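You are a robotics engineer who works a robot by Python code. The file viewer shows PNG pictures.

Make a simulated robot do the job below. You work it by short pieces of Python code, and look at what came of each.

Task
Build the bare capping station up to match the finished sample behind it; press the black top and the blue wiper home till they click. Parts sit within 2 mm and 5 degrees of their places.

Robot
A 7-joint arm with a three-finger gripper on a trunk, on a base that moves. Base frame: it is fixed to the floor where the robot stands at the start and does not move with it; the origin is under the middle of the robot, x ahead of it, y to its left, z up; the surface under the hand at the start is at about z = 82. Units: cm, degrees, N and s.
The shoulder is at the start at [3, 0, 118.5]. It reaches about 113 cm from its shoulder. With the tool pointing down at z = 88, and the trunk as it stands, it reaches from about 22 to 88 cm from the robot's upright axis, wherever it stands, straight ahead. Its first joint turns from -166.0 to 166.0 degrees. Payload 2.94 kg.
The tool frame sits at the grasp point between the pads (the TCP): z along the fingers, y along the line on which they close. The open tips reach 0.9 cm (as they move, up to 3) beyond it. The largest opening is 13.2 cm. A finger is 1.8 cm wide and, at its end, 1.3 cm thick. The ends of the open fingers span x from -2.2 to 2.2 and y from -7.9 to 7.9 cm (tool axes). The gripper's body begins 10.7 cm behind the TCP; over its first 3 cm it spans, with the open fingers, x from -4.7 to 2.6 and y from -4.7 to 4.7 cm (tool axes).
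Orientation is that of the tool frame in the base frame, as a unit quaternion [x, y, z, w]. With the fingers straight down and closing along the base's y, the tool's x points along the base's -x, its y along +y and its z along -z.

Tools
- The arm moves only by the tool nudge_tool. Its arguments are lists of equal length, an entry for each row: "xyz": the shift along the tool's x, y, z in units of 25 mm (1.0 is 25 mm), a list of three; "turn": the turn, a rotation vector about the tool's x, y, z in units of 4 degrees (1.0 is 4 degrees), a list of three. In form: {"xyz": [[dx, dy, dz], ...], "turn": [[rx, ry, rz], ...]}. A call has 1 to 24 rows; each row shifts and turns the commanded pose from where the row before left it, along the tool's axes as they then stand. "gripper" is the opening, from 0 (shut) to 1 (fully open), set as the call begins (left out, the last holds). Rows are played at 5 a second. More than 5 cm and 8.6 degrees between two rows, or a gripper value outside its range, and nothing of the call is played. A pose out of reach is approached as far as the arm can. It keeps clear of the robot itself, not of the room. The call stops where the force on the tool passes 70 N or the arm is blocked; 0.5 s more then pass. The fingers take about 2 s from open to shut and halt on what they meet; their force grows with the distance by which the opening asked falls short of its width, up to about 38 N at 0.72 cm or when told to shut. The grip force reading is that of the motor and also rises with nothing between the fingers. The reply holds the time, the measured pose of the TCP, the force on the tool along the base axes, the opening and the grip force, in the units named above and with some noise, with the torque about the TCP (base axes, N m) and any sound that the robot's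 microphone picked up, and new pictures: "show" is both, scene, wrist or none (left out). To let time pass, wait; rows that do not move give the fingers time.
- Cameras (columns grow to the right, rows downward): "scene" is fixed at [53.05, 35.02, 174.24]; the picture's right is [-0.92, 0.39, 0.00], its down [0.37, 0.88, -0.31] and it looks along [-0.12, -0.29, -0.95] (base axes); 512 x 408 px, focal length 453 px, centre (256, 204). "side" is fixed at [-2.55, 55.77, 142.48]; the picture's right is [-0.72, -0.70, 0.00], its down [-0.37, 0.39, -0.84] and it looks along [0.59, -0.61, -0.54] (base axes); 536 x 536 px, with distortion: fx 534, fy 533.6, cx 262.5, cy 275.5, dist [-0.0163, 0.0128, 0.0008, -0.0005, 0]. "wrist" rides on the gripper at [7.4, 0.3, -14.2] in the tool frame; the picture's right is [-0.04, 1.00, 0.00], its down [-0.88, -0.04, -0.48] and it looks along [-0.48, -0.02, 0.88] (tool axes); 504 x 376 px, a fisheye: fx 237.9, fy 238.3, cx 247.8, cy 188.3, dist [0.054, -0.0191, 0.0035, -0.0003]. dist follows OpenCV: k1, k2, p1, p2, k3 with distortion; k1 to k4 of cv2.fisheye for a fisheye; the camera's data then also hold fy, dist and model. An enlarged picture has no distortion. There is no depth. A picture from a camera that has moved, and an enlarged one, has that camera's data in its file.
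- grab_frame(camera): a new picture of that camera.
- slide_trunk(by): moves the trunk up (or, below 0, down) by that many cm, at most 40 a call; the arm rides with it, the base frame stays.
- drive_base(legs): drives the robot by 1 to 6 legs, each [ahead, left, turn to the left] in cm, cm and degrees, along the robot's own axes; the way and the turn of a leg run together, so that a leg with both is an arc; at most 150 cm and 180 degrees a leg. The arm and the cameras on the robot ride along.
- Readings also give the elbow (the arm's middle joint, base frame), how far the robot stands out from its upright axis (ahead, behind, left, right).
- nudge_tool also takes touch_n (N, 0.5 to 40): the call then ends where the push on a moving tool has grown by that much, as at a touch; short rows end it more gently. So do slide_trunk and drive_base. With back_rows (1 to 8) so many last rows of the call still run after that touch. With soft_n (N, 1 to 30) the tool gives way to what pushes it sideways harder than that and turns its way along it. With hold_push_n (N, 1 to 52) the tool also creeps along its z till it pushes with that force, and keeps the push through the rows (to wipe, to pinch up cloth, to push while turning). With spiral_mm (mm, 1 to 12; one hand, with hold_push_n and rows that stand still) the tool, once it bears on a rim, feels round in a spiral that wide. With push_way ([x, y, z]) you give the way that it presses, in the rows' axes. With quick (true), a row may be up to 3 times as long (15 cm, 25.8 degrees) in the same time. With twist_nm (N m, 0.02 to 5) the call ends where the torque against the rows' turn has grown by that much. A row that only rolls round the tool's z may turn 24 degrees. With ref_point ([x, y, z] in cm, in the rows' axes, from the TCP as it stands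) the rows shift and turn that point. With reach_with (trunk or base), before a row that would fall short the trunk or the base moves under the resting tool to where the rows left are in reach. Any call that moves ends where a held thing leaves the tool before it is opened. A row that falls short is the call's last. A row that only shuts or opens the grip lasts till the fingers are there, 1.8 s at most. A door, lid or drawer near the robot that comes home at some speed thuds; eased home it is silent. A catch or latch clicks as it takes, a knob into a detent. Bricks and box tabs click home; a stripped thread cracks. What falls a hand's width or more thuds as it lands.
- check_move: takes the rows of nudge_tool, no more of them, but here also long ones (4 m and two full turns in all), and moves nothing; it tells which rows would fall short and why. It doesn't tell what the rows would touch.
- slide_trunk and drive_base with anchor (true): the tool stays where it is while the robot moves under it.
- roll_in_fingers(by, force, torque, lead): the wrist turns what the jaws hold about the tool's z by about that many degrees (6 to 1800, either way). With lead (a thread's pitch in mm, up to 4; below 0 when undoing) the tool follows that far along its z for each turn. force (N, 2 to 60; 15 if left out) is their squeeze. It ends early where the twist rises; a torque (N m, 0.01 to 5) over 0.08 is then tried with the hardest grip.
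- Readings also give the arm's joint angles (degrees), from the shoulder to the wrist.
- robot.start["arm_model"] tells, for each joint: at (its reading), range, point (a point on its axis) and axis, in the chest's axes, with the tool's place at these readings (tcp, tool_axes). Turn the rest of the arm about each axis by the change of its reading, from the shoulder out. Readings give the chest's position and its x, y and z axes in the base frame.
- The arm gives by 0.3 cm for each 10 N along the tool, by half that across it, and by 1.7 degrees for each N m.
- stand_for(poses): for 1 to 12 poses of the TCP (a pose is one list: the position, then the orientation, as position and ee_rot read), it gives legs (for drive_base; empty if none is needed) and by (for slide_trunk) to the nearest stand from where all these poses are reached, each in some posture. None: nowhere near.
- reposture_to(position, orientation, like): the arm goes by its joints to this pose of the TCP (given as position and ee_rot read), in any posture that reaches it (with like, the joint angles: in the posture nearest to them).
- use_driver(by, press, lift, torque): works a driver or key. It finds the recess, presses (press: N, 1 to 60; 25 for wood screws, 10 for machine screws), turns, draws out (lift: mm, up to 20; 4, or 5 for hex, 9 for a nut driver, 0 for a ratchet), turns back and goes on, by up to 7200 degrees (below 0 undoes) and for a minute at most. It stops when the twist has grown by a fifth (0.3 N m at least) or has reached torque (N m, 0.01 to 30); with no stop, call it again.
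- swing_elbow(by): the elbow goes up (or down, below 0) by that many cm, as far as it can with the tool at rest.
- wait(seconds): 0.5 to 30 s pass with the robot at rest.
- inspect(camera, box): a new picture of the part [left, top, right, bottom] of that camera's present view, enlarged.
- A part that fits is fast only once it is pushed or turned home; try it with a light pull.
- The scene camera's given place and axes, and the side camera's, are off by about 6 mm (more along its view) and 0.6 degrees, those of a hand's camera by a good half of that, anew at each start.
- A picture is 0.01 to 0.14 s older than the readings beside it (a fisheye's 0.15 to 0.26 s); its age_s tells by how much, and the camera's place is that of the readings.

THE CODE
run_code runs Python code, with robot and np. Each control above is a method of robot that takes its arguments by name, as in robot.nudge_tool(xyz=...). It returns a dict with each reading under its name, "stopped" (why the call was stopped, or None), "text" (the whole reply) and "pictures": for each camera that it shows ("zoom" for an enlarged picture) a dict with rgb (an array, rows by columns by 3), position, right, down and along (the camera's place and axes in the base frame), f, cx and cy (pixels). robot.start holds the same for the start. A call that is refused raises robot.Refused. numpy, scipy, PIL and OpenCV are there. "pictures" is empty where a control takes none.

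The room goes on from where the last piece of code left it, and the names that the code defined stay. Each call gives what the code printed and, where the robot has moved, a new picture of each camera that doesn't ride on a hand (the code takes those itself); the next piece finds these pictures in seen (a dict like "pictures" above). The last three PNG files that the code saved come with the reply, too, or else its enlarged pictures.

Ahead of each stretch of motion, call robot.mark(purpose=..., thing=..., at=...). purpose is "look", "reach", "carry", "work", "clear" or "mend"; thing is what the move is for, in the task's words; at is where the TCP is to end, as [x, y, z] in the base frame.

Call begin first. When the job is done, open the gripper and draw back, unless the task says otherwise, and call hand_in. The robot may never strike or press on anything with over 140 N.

Request:
begin()

```text
The code runs in /workdir/runs/start0.
clock: 0.0
position: [49.52, -6.07, 114.11]
ee_rot: [0.0, 1.0, 0.0, -0.001]
ft_force: [0.0, 0.9, -0.1]
moment: [-0.04, 0.0, 0.01]
finger_gap: 13.2
gripper_force: 0.1
joint angles: [7.5, -2.2, 19.9, 106.4, 0.0, 55.7, -7.5]
elbow: [12.93, -1.42, 160.92]
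trunk travel left (down, up): [-24.9, 29.1]
robot x, y, heading: [-0.01, -0.21, -0.0]
stands out: [54.9, 27.0, 27.5, 27.0]
chest position: [0.47, -0.04, 118.47]
chest axes: [[1.0, 0.0, -0.0034], [0.0, 1.0, -0.0006], [0.0034, 0.0006, 1.0]]
at 0 s; pictures: scene, side
```

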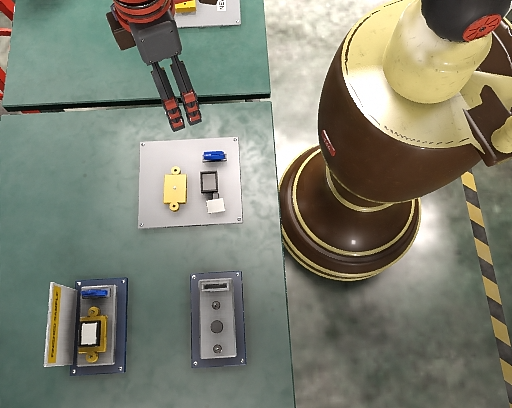

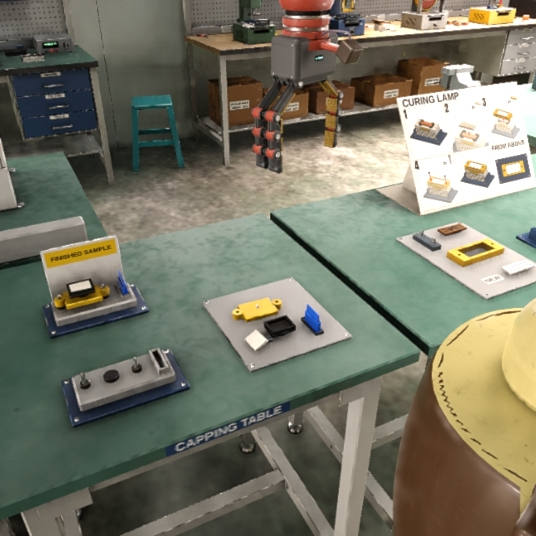

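```python
from PIL import Image
import json
def save(p,n): Image.fromarray(p['rgb']).save(n)
print(robot.start.keys())
print(robot.start['arm_model'])
Z={}
for n,c,b in [('tray','scene',[150,135,245,225]),('bare','scene',[170,270,270,370]),('sample','scene',[40,275,140,375])]:
    r=robot.inspect(camera=c,box=b); Z[n]=r['pictures']['zoom']; save(Z[n],n+'.png')
    print({k:(v if k!='rgb' else v.shape) for k,v in Z[n].items()})
```

```text
dict_keys(['stopped', 'text', 'clock', 'position', 'ee_rot', 'ft_force', 'moment', 'finger_gap', 'gripper_force', 'joint angles', 'elbow', 'trunk travel left (down, up)', 'robot x, y, heading', 'stands out', 'chest position', 'chest axes', 'pictures', 'arm_model'])
{'at': [7.49, -2.18, 19.88, 106.42, 0.02, 55.73, -7.51], 'range': [[-164.0, 164.0], [-84.0, 118.0], [-26.0, 95.0], [2.0, 147.0], [-164.0, 164.0], [-115.0, 115.0], [-172.0, 172.0]], 'point': [[2.66, -0.06, -17.68], [2.6, -0.07, 0.12], [1.68, 0.03, 22.46], [12.28, -1.38, 42.53], [25.45, -3.11, 38.6], [48.54, -6.13, 22.93], [48.58, -6.13, 15.93]], 'axis': [[0.0034, 0.0006, -1.0], [0.1304, 0.9915, 0.001], [0.1304, 0.9915, 0.001], [0.1304, 0.9915, 0.001], [0.8226, -0.1076, -0.5583], [0.1306, 0.9914, 0.0013], [0.0058, 0.0005, -1.0]], 'slides': [False, False, False, False, False, False, False], 'tcp': [48.69, -6.12, -3.87], 'tool_axes': [[-1.0, 0.0, -0.0058], [0.0, 1.0, 0.0005], [0.0058, 0.0005, -1.0]]}
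{'position': array([ 53.05,  35.02, 174.24]), 'right': array([-0.922 ,  0.3872,  0.    ]), 'down': array([ 0.368 ,  0.8763, -0.311 ]), 'along': array([-0.1204, -0.2867, -0.9504]), 'f': 2051.6, 'cx': 521.2, 'cy': 312.8, 'age_s': 0.128, 'rgb': (408, 512, 3)}
{'position': array([ 53.05,  35.02, 174.24]), 'right': array([-0.922 ,  0.3872,  0.    ]), 'down': array([ 0.368 ,  0.8763, -0.311 ]), 'along': array([-0.1204, -0.2867, -0.9504]), 'f': 1846.4, 'cx': 402.9, 'cy': -269.3, 'age_s': 0.128, 'rgb': (408, 512, 3)}
{'position': array([ 53.05,  35.02, 174.24]), 'right': array([-0.922 ,  0.3872,  0.    ]), 'down': array([ 0.368 ,  0.8763, -0.311 ]), 'along': array([-0.1204, -0.2867, -0.9504]), 'f': 1846.4, 'cx': 933.3, 'cy': -289.7, 'age_s': 0.128, 'rgb': (408, 512, 3)}
at 0 s; pictures: tray.png, bare.png, sample.png
```

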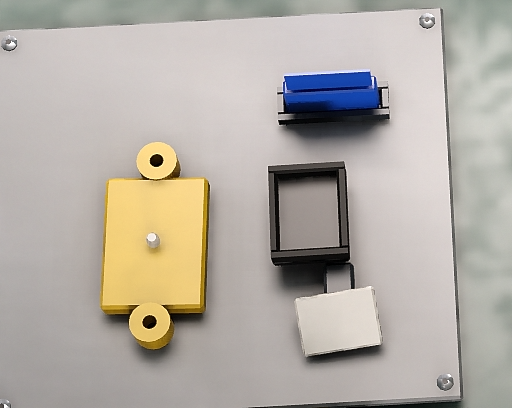

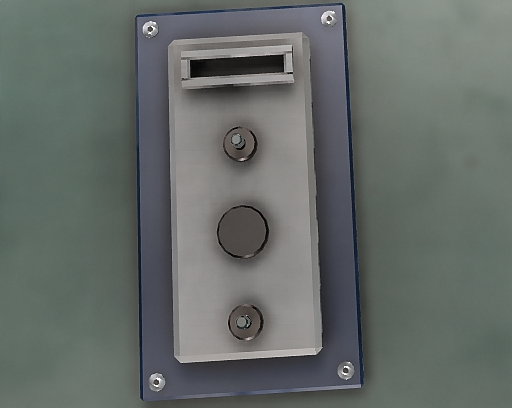

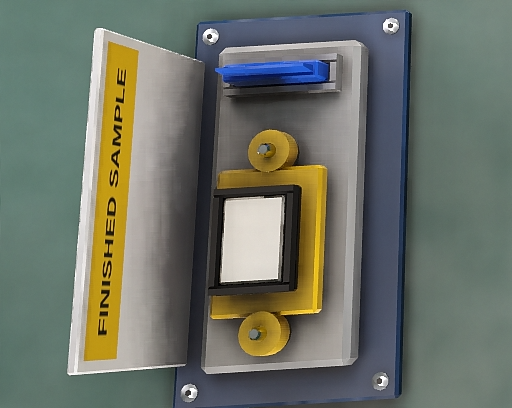

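```python
for n,c,b in [('s_tray','side',[225,270,335,370]),('s_bare','side',[60,320,195,430]),('s_sample','side',[40,245,150,345])]:
    r=robot.inspect(camera=c,box=b); Z[n]=r['pictures']['zoom']; save(Z[n],n+'.png')
    print({k:(v if k!='rgb' else v.shape) for k,v in Z[n].items()})
```

```text
{'position': array([ -2.55,  55.77, 142.48]), 'right': array([-0.7183, -0.6957,  0.    ]), 'down': array([-0.373 ,  0.3851, -0.8441]), 'along': array([ 0.5873, -0.6063, -0.5362]), 'f': 2600.6, 'cx': 182.5, 'cy': 50.9, 'age_s': 0.118, 'rgb': (536, 536, 3)}
{'position': array([ -2.55,  55.77, 142.48]), 'right': array([-0.7183, -0.6957,  0.    ]), 'down': array([-0.373 ,  0.3851, -0.8441]), 'along': array([ 0.5873, -0.6063, -0.5362]), 'f': 2113.7, 'cx': 803.1, 'cy': -126.8, 'age_s': 0.118, 'rgb': (536, 536, 3)}
{'position': array([ -2.55,  55.77, 142.48]), 'right': array([-0.7183, -0.6957,  0.    ]), 'down': array([-0.373 ,  0.3851, -0.8441]), 'along': array([ 0.5873, -0.6063, -0.5362]), 'f': 2592.7, 'cx': 1082.4, 'cy': 173.5, 'age_s': 0.118, 'rgb': (536, 536, 3)}
at 0 s; pictures: s_tray.png, s_bare.png, s_sample.png
```

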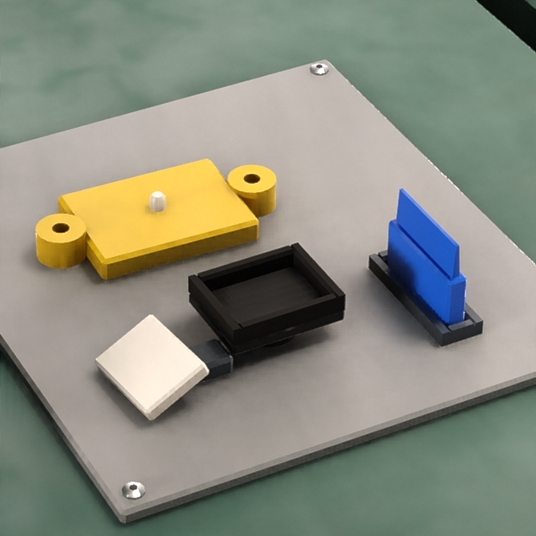

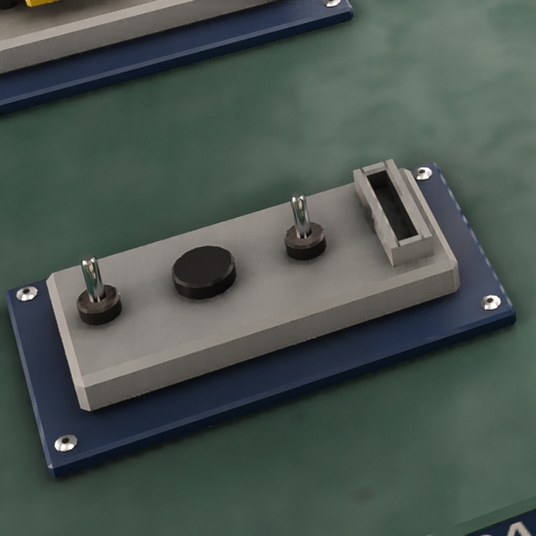

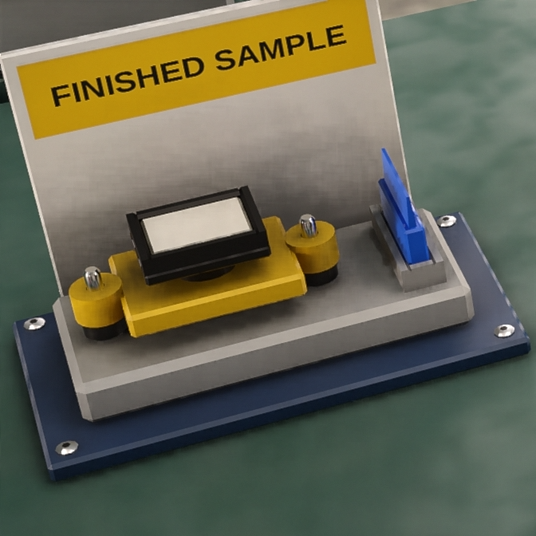

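```python
def zoom(c,b,n,scale=2):
    r=robot.inspect(camera=c,box=b); p=r['pictures']['zoom']; Z[n]=p
    im=Image.fromarray(p['rgb']); im=im.resize((im.width*scale,im.height*scale),Image.BICUBIC); im.save(n+'.png')
    print(n,{k:(v if k!='rgb' else v.shape) for k,v in p.items() if k in('f','cx','cy','rgb')})
    return p
zoom('side',[240,305,300,360],'s_pad')
zoom('scene',[192,166,232,218],'c_pad')
zoom('side',[290,295,335,340],'s_wip')
```

```text
s_pad {'f': 4768.9, 'cx': 201.1, 'cy': -241.4, 'rgb': (536, 536, 3)}
c_pad {'f': 3550.8, 'cx': 601.2, 'cy': 298.2, 'rgb': (408, 512, 3)}
s_wip {'f': 6352.6, 'cx': -327.4, 'cy': -232.5, 'rgb': (536, 536, 3)}
at 0 s; pictures: s_pad.png, c_pad.png, s_wip.png
```

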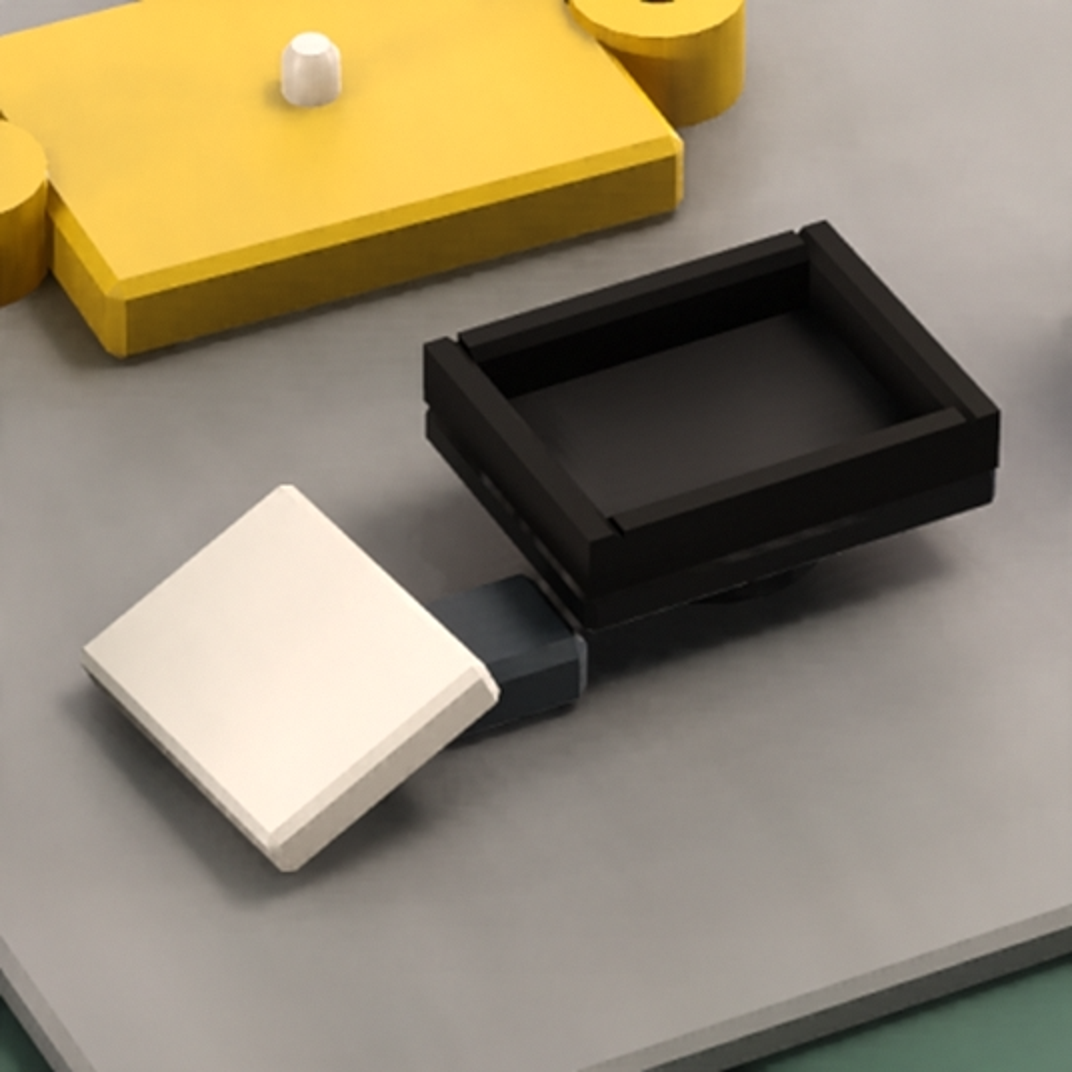

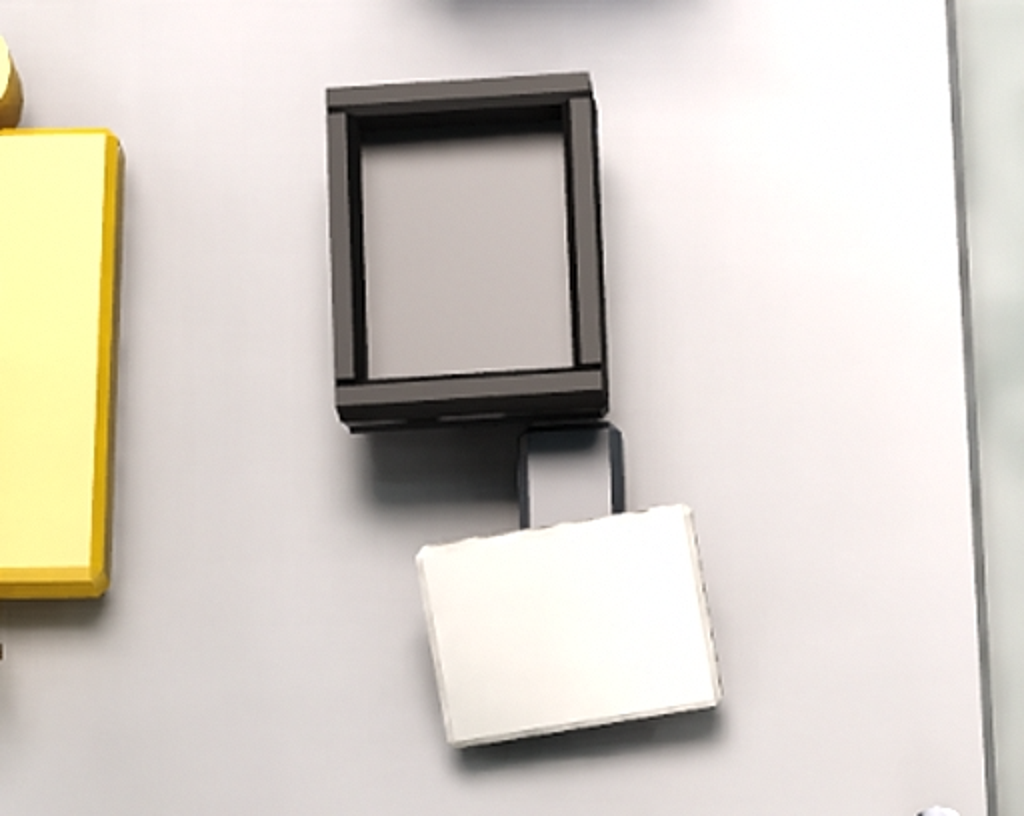

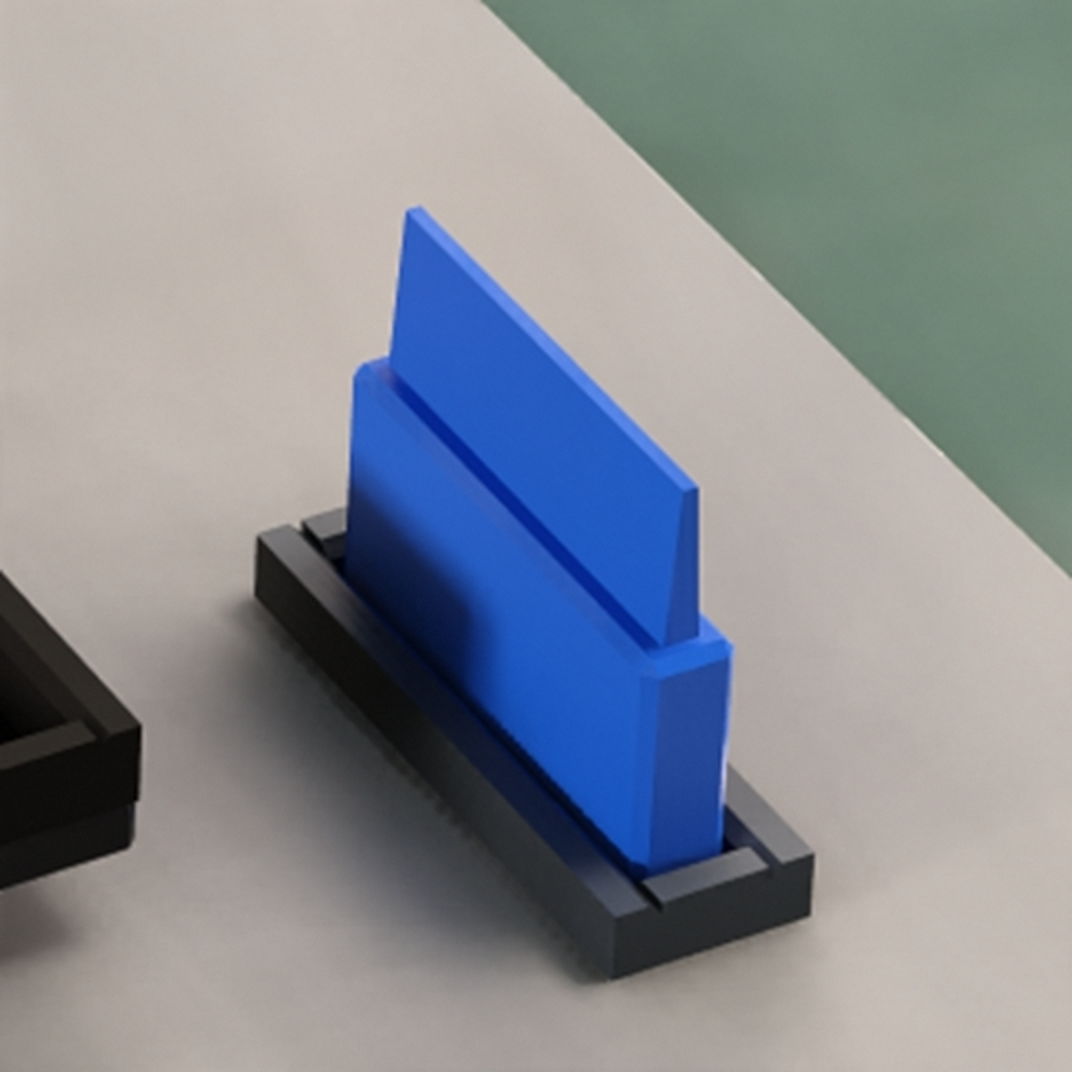

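```python
zoom('side',[50,265,115,320],'s_samp_top')
zoom('side',[105,268,145,312],'s_samp_wip')
r=robot.grab_frame(camera='wrist'); W0=r['pictures']['wrist']; 
print({k:(v if k!='rgb' else v.shape) for k,v in W0.items()})
Image.fromarray(W0['rgb']).resize((1008,752),Image.BICUBIC).save('w0.png')
print(r['text'])
```

```text
s_samp_top {'f': 4386.2, 'cx': 1748.5, 'cy': 128.2, 'rgb': (536, 536, 3)}
s_samp_wip {'f': 6496.5, 'cx': 1941.6, 'cy': 91.9, 'rgb': (536, 536, 3)}
{'position': array([ 42.08,  -5.72, 128.3 ]), 'right': array([4.370e-02, 9.991e-01, 1.000e-04]), 'down': array([ 0.8794, -0.0385,  0.4747]), 'along': array([ 0.4742, -0.0206, -0.8802]), 'f': 237.9, 'cx': 247.8, 'cy': 188.3, 'fy': 238.3, 'dist': array([ 0.054 , -0.0191,  0.0035, -0.0003]), 'model': 'fisheye', 'age_s': 0.225, 'rgb': (376, 504, 3)}
taken
at 0 s; pictures: s_samp_top.png, s_samp_wip.png, w0.png
```

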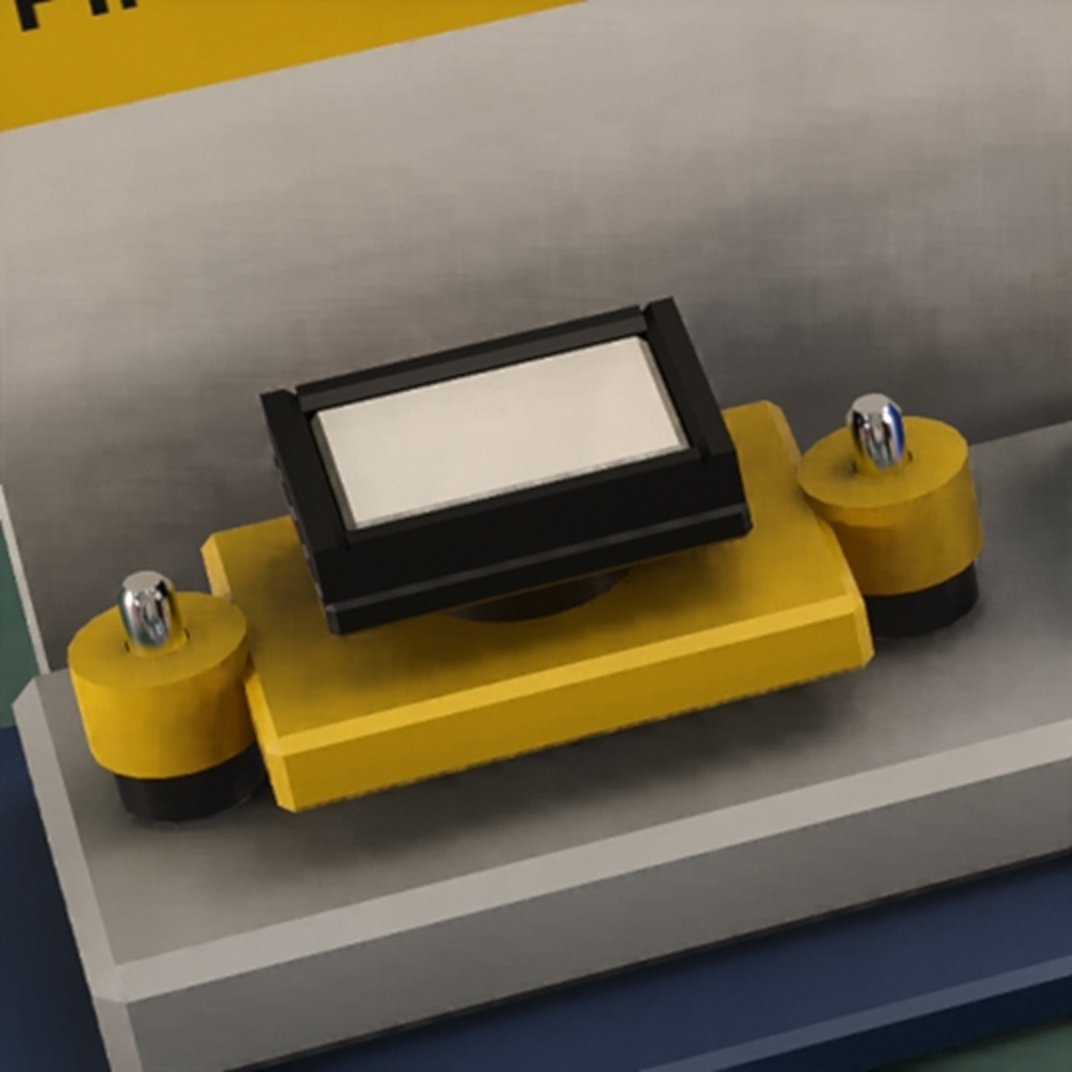

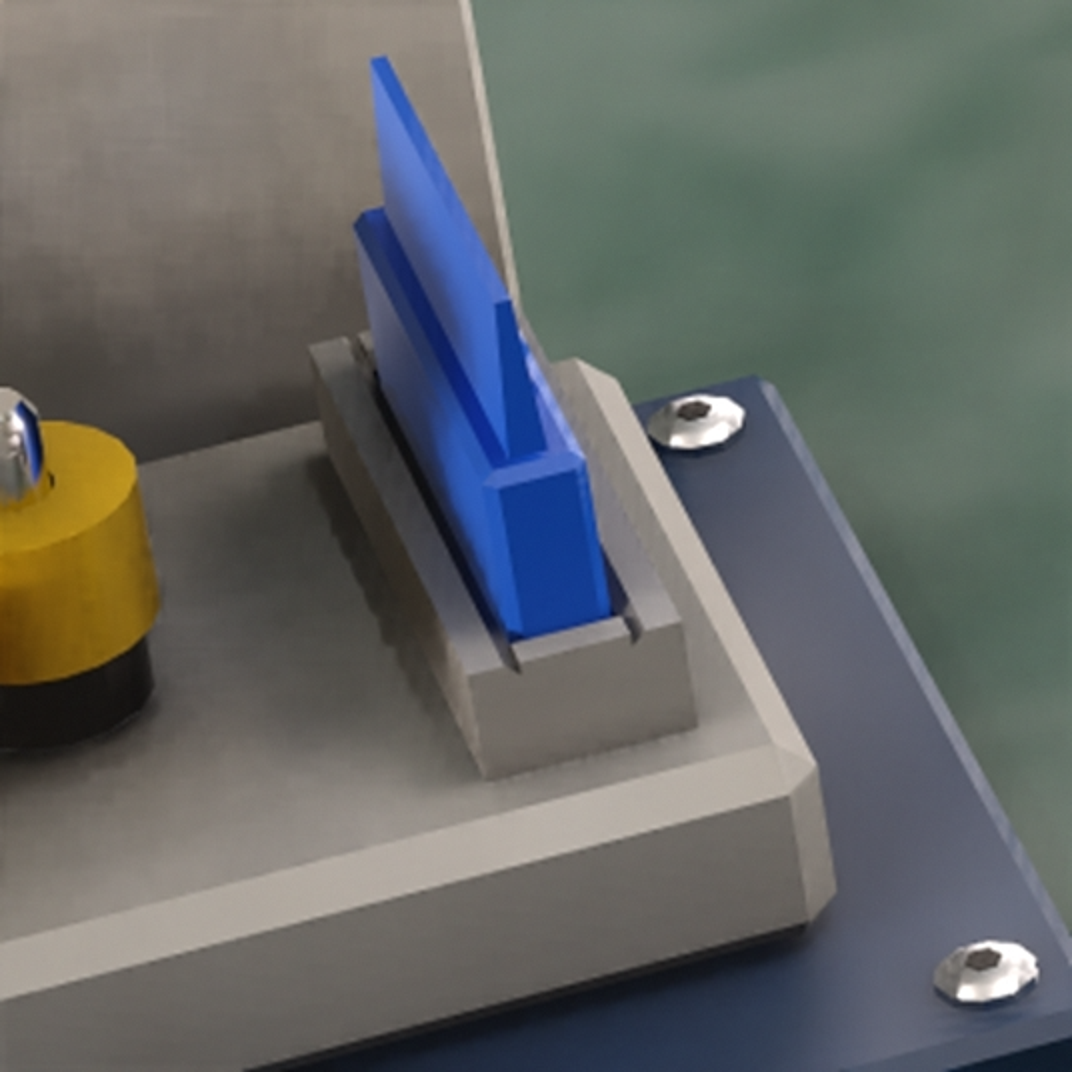

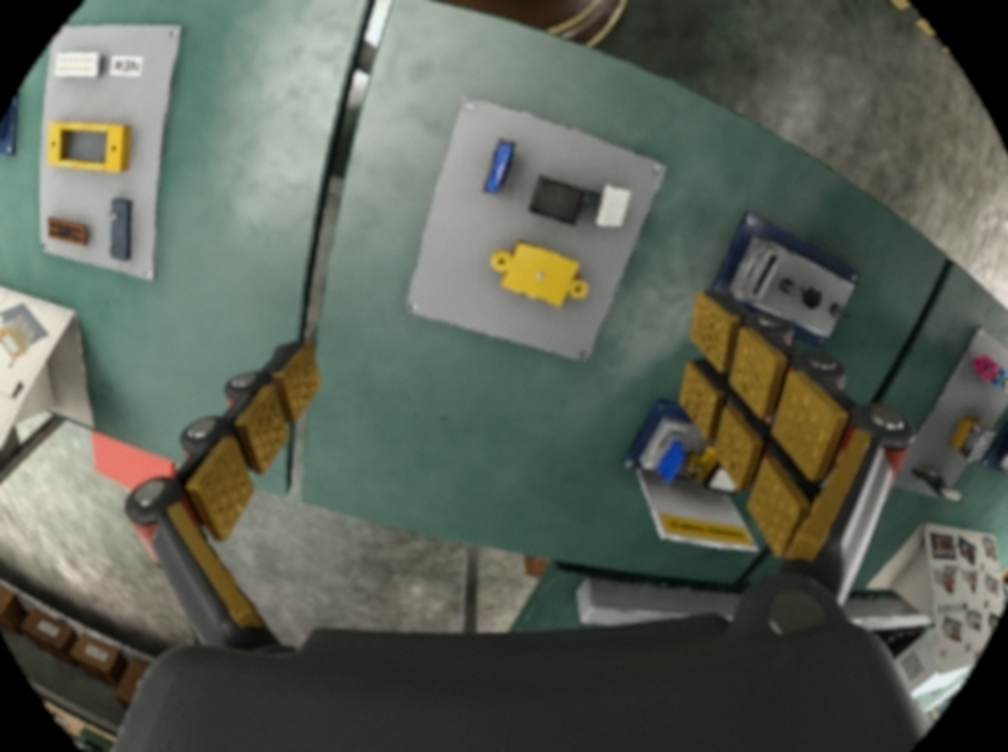

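```python
zoom('wrist',[235,60,325,125],'w0_a')
zoom('wrist',[235,110,305,165],'w0_b')
zoom('wrist',[345,100,435,175],'w0_c')
for n in ['w0_a','w0_b','w0_c']: print({k:v for k,v in Z[n].items() if k!='rgb'})
```

```text
w0_a {'f': 1183.8, 'cx': 69.5, 'cy': 772.3, 'rgb': (504, 504, 3)}
w0_b {'f': 1636.3, 'cx': 91.0, 'cy': 614.3, 'rgb': (504, 504, 3)}
w0_c {'f': 855.4, 'cx': -367.5, 'cy': 482.3, 'rgb': (504, 504, 3)}
{'position': array([ 42.08,  -5.72, 128.3 ]), 'right': array([4.370e-02, 9.991e-01, 1.000e-04]), 'down': array([ 0.8794, -0.0385,  0.4747]), 'along': array([ 0.4742, -0.0206, -0.8802]), 'f': 1183.8, 'cx': 69.5, 'cy': 772.3, 'age_s': 0.225}
{'position': array([ 42.08,  -5.72, 128.3 ]), 'right': array([4.370e-02, 9.991e-01, 1.000e-04]), 'down': array([ 0.8794, -0.0385,  0.4747]), 'along': array([ 0.4742, -0.0206, -0.8802]), 'f': 1636.3, 'cx': 91.0, 'cy': 614.3, 'age_s': 0.225}
{'position': array([ 42.08,  -5.72, 128.3 ]), 'right': array([4.370e-02, 9.991e-01, 1.000e-04]), 'down': array([ 0.8794, -0.0385,  0.4747]), 'along': array([ 0.4742, -0.0206, -0.8802]), 'f': 855.4, 'cx': -367.5, 'cy': 482.3, 'age_s': 0.225}
at 0 s; pictures: w0_a.png, w0_b.png, w0_c.png
```

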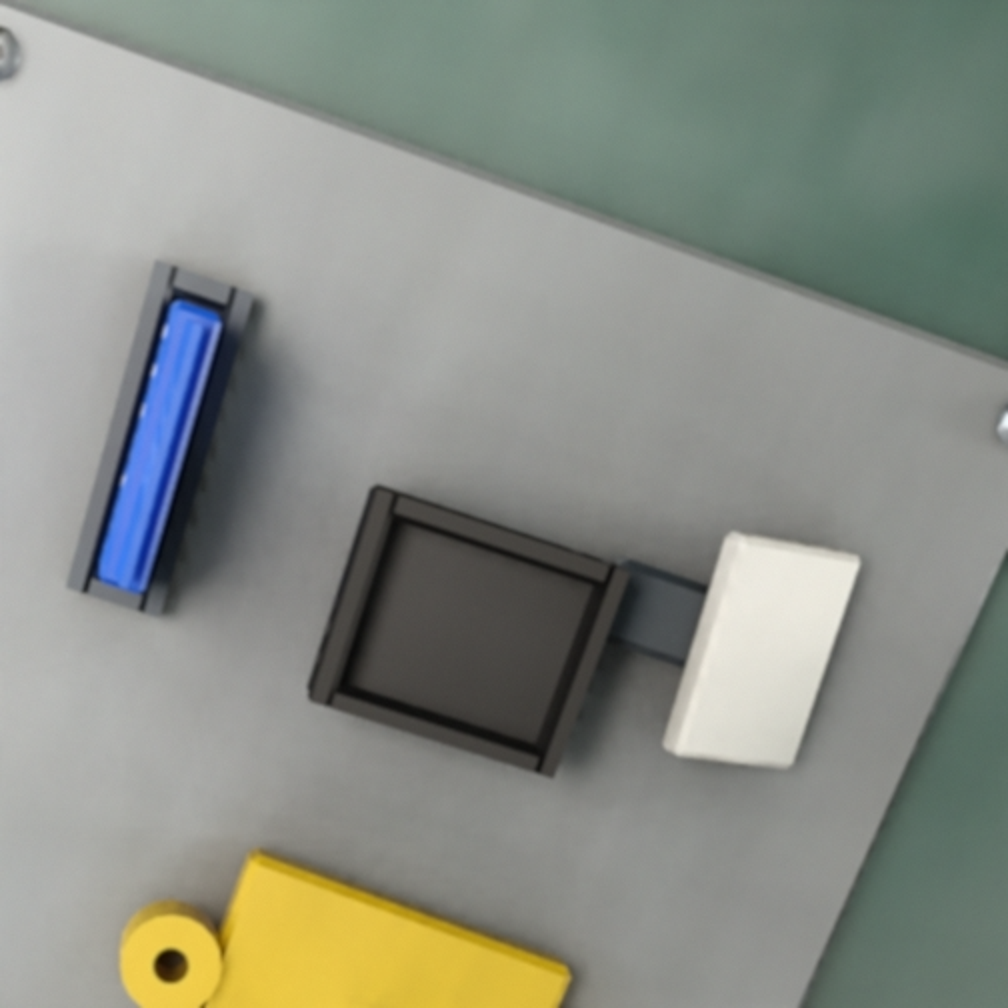

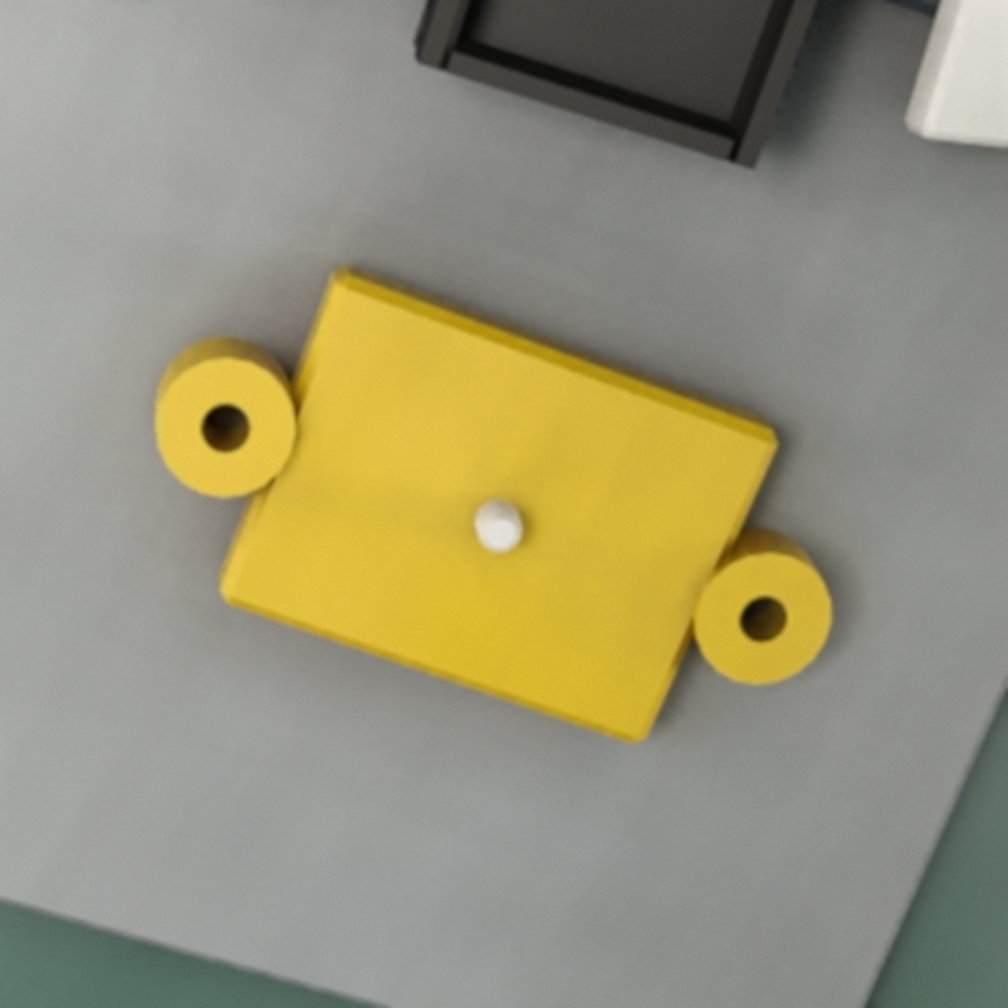

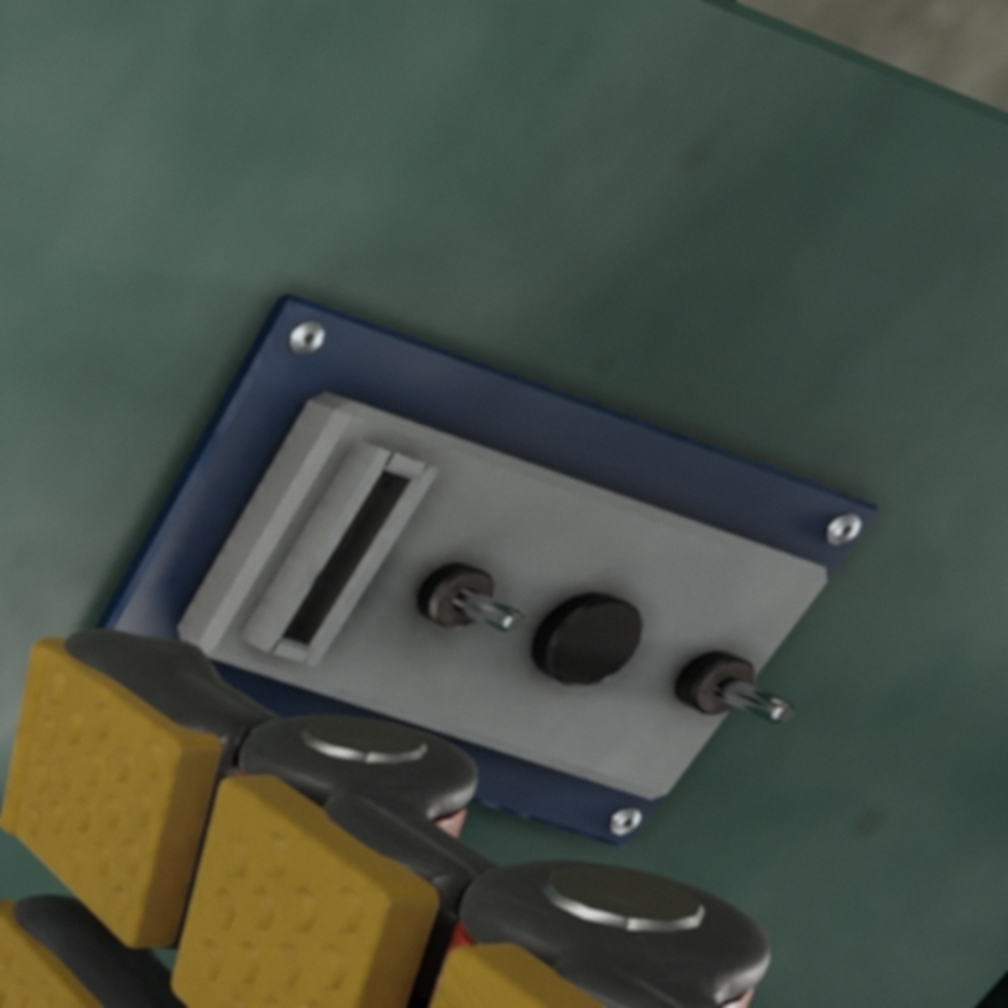

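```python
from scipy.spatial.transform import Rotation as Rot
from scipy.optimize import least_squares
import cv2
np.set_printoptions(precision=3,suppress=True,linewidth=160)
def ray(p,uv):
    d=p['right']*(uv[0]-p['cx'])/p['f']+p['down']*(uv[1]-p['cy'])/p['f']+p['along']
    return np.array(p['position'],float),d/np.linalg.norm(d)
def tri(rs):
    A=np.zeros((3,3));b=np.zeros(3)
    for o,d in rs:
        M=np.eye(3)-np.outer(d,d);A+=M;b+=M@o
    X=np.linalg.solve(A,b)
    return X,[np.linalg.norm(np.cross(X-o,d)) for o,d in rs]
O={
'yh1':[('tray',156.5,160),('s_tray',251.5,179),('w0_b',225.5/2,427.5/2)],
'yh2':[('tray',149.5,322),('s_tray',61,228),('w0_b',763/2,619/2)],
'ts_nl':[('tray',445.5,381),('s_tray',133.5,487)],
'ts_fr':[('tray',10,43),('s_tray',319.5,66)],
'bs_nr':[('bare',329,18),('s_bare',491,301),('w0_c',310/2,338/2)],
'bs_nl':[('bare',346,370),('s_bare',65.5,441),('w0_c',846/2,529/2)],
'bs_fl':[('bare',157,382),('s_bare',26,292),('w0_c',628/2,821/2)],
'bs_fr':[('bare',150.5,29),('s_bare',423,172)],
'pin1':[('bare',236,139.5),('s_bare',298,196),('w0_c',510/2,620/2)],
'pin2':[('bare',242,322),('s_bare',89,260),('w0_c',784/2,711/2)],
'ss_nr':[('sample',390,25),('s_sample',504,329)],
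'ss_nl':[('sample',380,381),('s_sample',68,446)],
'ss_fl':[('sample',189,393),('s_sample',34,322)],
'ss_fr':[('sample',210,36),('s_sample',446,219)],
}
X0={}
for k,v in O.items():
    X,e=tri([ray(Z[n],(u,w)) for n,u,w in v]); X0[k]=X; print(k,X,np.round(e,2))
```

```text
yh1 [54.074 -6.04  83.309] [0.58 0.39 0.49]
yh2 [57.091  1.485 83.386] [0.58 0.42 0.47]
ts_nl [45.788  8.614 81.697] [0.24 0.24]
ts_fr [ 59.126 -16.054  81.537] [0.28 0.28]
bs_nr [50.059 19.951 82.776] [0.6  0.4  0.45]
bs_nl [55.6   35.506 82.696] [0.52 0.3  0.41]
bs_fl [63.95  32.58  82.644] [0.52 0.32 0.42]
bs_fr [58.963 16.501 81.794] [0.24 0.24]
pin1 [56.291 24.15  87.051] [0.56 0.33 0.43]
pin2 [58.965 31.771 87.052] [0.55 0.34 0.43]
ss_nr [72.674 11.627 81.652] [0.22 0.22]
ss_nl [78.158 27.447 81.719] [0.24 0.24]
ss_fl [86.618 24.48  81.677] [0.24 0.24]
ss_fr [81.125  8.65  81.621] [0.24 0.24]
at 0 s; pictures: none, as the robot has not moved
```

```python
from PIL import ImageDraw
S0=robot.start
CAM0={'scene':S0['pictures']['scene'],'side':S0['pictures']['side']}
print({k:v for k,v in CAM0['side'].items() if k!='rgb'})
def camR(p): 
    M=np.stack([p['right'],p['down'],p['along']],1); U,s,Vt=np.linalg.svd(M); return U@Vt
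def which(p):
    for c in CAM0:
        if np.linalg.norm(np.array(p['position'])-CAM0[c]['position'])<0.05: return c
    return 'wrist'
CORR={c:np.zeros(6) for c in ['scene','side','wrist']}   # in camera axes: shift (cm), rotvec (deg)
def campose(p,corr=None):
    c=(corr or CORR)[which(p)]
    if '_R' not in p: p['_R']=camR(p)
    R=p['_R']
    return np.array(p['position'])+R@c[:3], R@Rot.from_rotvec(np.radians(c[3:])).as_matrix()
def proj(p,X,corr=None):
    o,R=campose(p,corr); q=(np.asarray(X,float)-o)@R
    x=q[...,0]/q[...,2]; y=q[...,1]/q[...,2]
    if 'dist' in p:
        k=p['dist']
        if p['model']=='fisheye':
            r=np.hypot(x,y); th=np.arctan(r); td=th*(1+k[0]*th**2+k[1]*th**4+k[2]*th**6+k[3]*th**8); x,y=x*td/r,y*td/r
        else:
            r2=x*x+y*y; g=1+k[0]*r2+k[1]*r2**2+k[4]*r2**3
            x,y=x*g+2*k[2]*x*y+k[3]*(r2+2*x*x), y*g+k[2]*(r2+2*y*y)+2*k[3]*x*y
    return np.stack([p['f']*x+p['cx'],p.get('fy',p['f'])*y+p['cy']],-1)
def ray(p,uv):
    o,R=campose(p); d=R@np.array([(uv[0]-p['cx'])/p['f'],(uv[1]-p['cy'])/p['f'],1]); return o,d/np.linalg.norm(d)
def onz(p,uv,z):
    o,d=ray(p,uv); return o+d*(z-o[2])/d[2]
def BA(O,X0,extra=None):
    keys=list(O); cs=['scene','side','wrist']
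    x0=np.concatenate([CORR[c] for c in cs]+[X0[k] for k in keys])
    def unpack(x): return {c:x[6*i:6*i+6] for i,c in enumerate(cs)},{k:x[18+3*i:21+3*i] for i,k in enumerate(keys)}
    def res(x):
        C,X=unpack(x); r=[]
        for c in cs:
            s=0.55 if c=='wrist' else 1
            r+=list(C[c]/(s*np.array([.4,.4,.7,.4,.4,.4])))
        for k in keys:
            for n,u,v in O[k]:
                p=Z[n]; d=np.linalg.norm(X[k]-p['position'])
                r+=list((proj(p,X[k],C)-[u,v])/p['f']*d/0.03)
        if extra: r+=extra(X)
        return np.array(r)
    s=least_squares(res,x0); C,X=unpack(s.x); return C,X,s
def extra(X):
    r=[]
    for g in (['bs_nr','bs_nl','bs_fl','bs_fr','ss_nr','ss_nl','ss_fl','ss_fr'],['ts_nl','ts_fr','ts_nr','ts_fl'],['yh1','yh2'],['pin1','pin2']):
        z=np.array([X[k][2] for k in g if k in X]); r+=list((z-z.mean())/0.01)
    return r
C,X,s=BA(O,X0,extra); print(C,s.cost)
for k in X: print(k,X[k])
CORR.update(C); X0=X
X0['ts_nr']=onz(Z['tray'],(426,19),X['ts_nl'][2]); X0['ts_fl']=X0['ts_nl']+X0['ts_fr']-X0['ts_nr']
def look(cam,X,half_cm,name,base=None):
    base=base or CAM0[cam]
    uv=proj(base,X); d=np.linalg.norm(np.array(X)-base['position']); h=half_cm*base['f']/d
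    H,Wd=base['rgb'].shape[:2]; hw=h*Wd/H if cam=='scene' else h
    b=[max(0,uv[0]-hw),max(0,uv[1]-h),min(Wd,uv[0]+hw),min(H,uv[1]+h)]
    r=robot.inspect(camera=cam,box=[int(round(t)) for t in b]); Z[name]=r['pictures']['zoom']; return Z[name]
def tile(p,X,half_cm=0.8,size=250,label=''):
    uv=proj(p,X); d=np.linalg.norm(np.array(X)-p['position']); h=half_cm*p['f']/d
    im=Image.fromarray(p['rgb']).transform((size,size),Image.EXTENT,(uv[0]-h,uv[1]-h,uv[0]+h,uv[1]+h),Image.BICUBIC)
    dr=ImageDraw.Draw(im); c=size/2
    for a in [(c-40,c,c-20,c),(c+20,c,c+40,c),(c,c-40,c,c-20),(c,c+20,c,c+40)]: dr.line(a,fill=(255,0,0))
    dr.point((c,c),fill=(255,0,0)); dr.text((3,3),label,fill=(255,255,0))
    return im,uv,2*h/size
def mosaic(ims,n,cols=4):
    s=ims[0].width; rows=(len(ims)+cols-1)//cols
    M=Image.new('RGB',(s*cols,s*rows))
    for i,im in enumerate(ims): M.paste(im,(s*(i%cols),s*(i//cols)))
    M.save(n)
SCR=[a+'_'+b for a in('ts','bs','ss') for b in('nr','nl','fl','fr')]
T={}
for cam in ['scene','side','wrist']:
    ims=[]
    for k in SCR+['yh1','yh2','pin1','pin2']:
        n=cam+'0_'+k
        p=look(cam,X0[k],4,n,base=W0 if cam=='wrist' else None)
        im,uv,sc=tile(p,X0[k],label=k); T[n]=(uv,sc); ims.append(im)
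    mosaic(ims,cam+'_m.png')
```

```text
{'position': array([ -2.55,  55.77, 142.48]), 'right': array([-0.718, -0.696,  0.   ]), 'down': array([-0.373,  0.385, -0.844]), 'along': array([ 0.587, -0.606, -0.536]), 'f': 534.0, 'cx': 262.5, 'cy': 275.5, 'fy': 533.6, 'dist': array([-0.016,  0.013,  0.001, -0.001,  0.   ]), 'model': 'radial', 'age_s': 0.118}
{'scene': array([ 0.401, -0.138,  0.207, -0.056,  0.263,  0.078]), 'side': array([-0.227,  0.216,  0.262,  0.353, -0.167,  0.194]), 'wrist': array([-0.059,  0.119, -0.108, -0.144,  0.211,  0.077])} 14.3691706556016
yh1 [53.777 -5.51  84.212]
yh2 [56.787  1.897 84.212]
ts_nl [45.234  9.564 83.308]
ts_fr [ 58.241 -14.491  83.309]
bs_nr [49.877 20.206 83.429]
bs_nl [55.36  35.621 83.424]
bs_fl [63.624 32.693 83.423]
bs_fr [58.143 17.254 83.424]
pin1 [56.041 24.344 87.714]
pin2 [58.693 31.915 87.719]
ss_nr [71.518 12.505 83.423]
ss_nl [76.938 27.94  83.423]
ss_fl [85.197 25.033 83.425]
ss_fr [79.768  9.592 83.425]
at 0 s; pictures: scene_m.png, side_m.png, wrist_m.png
```

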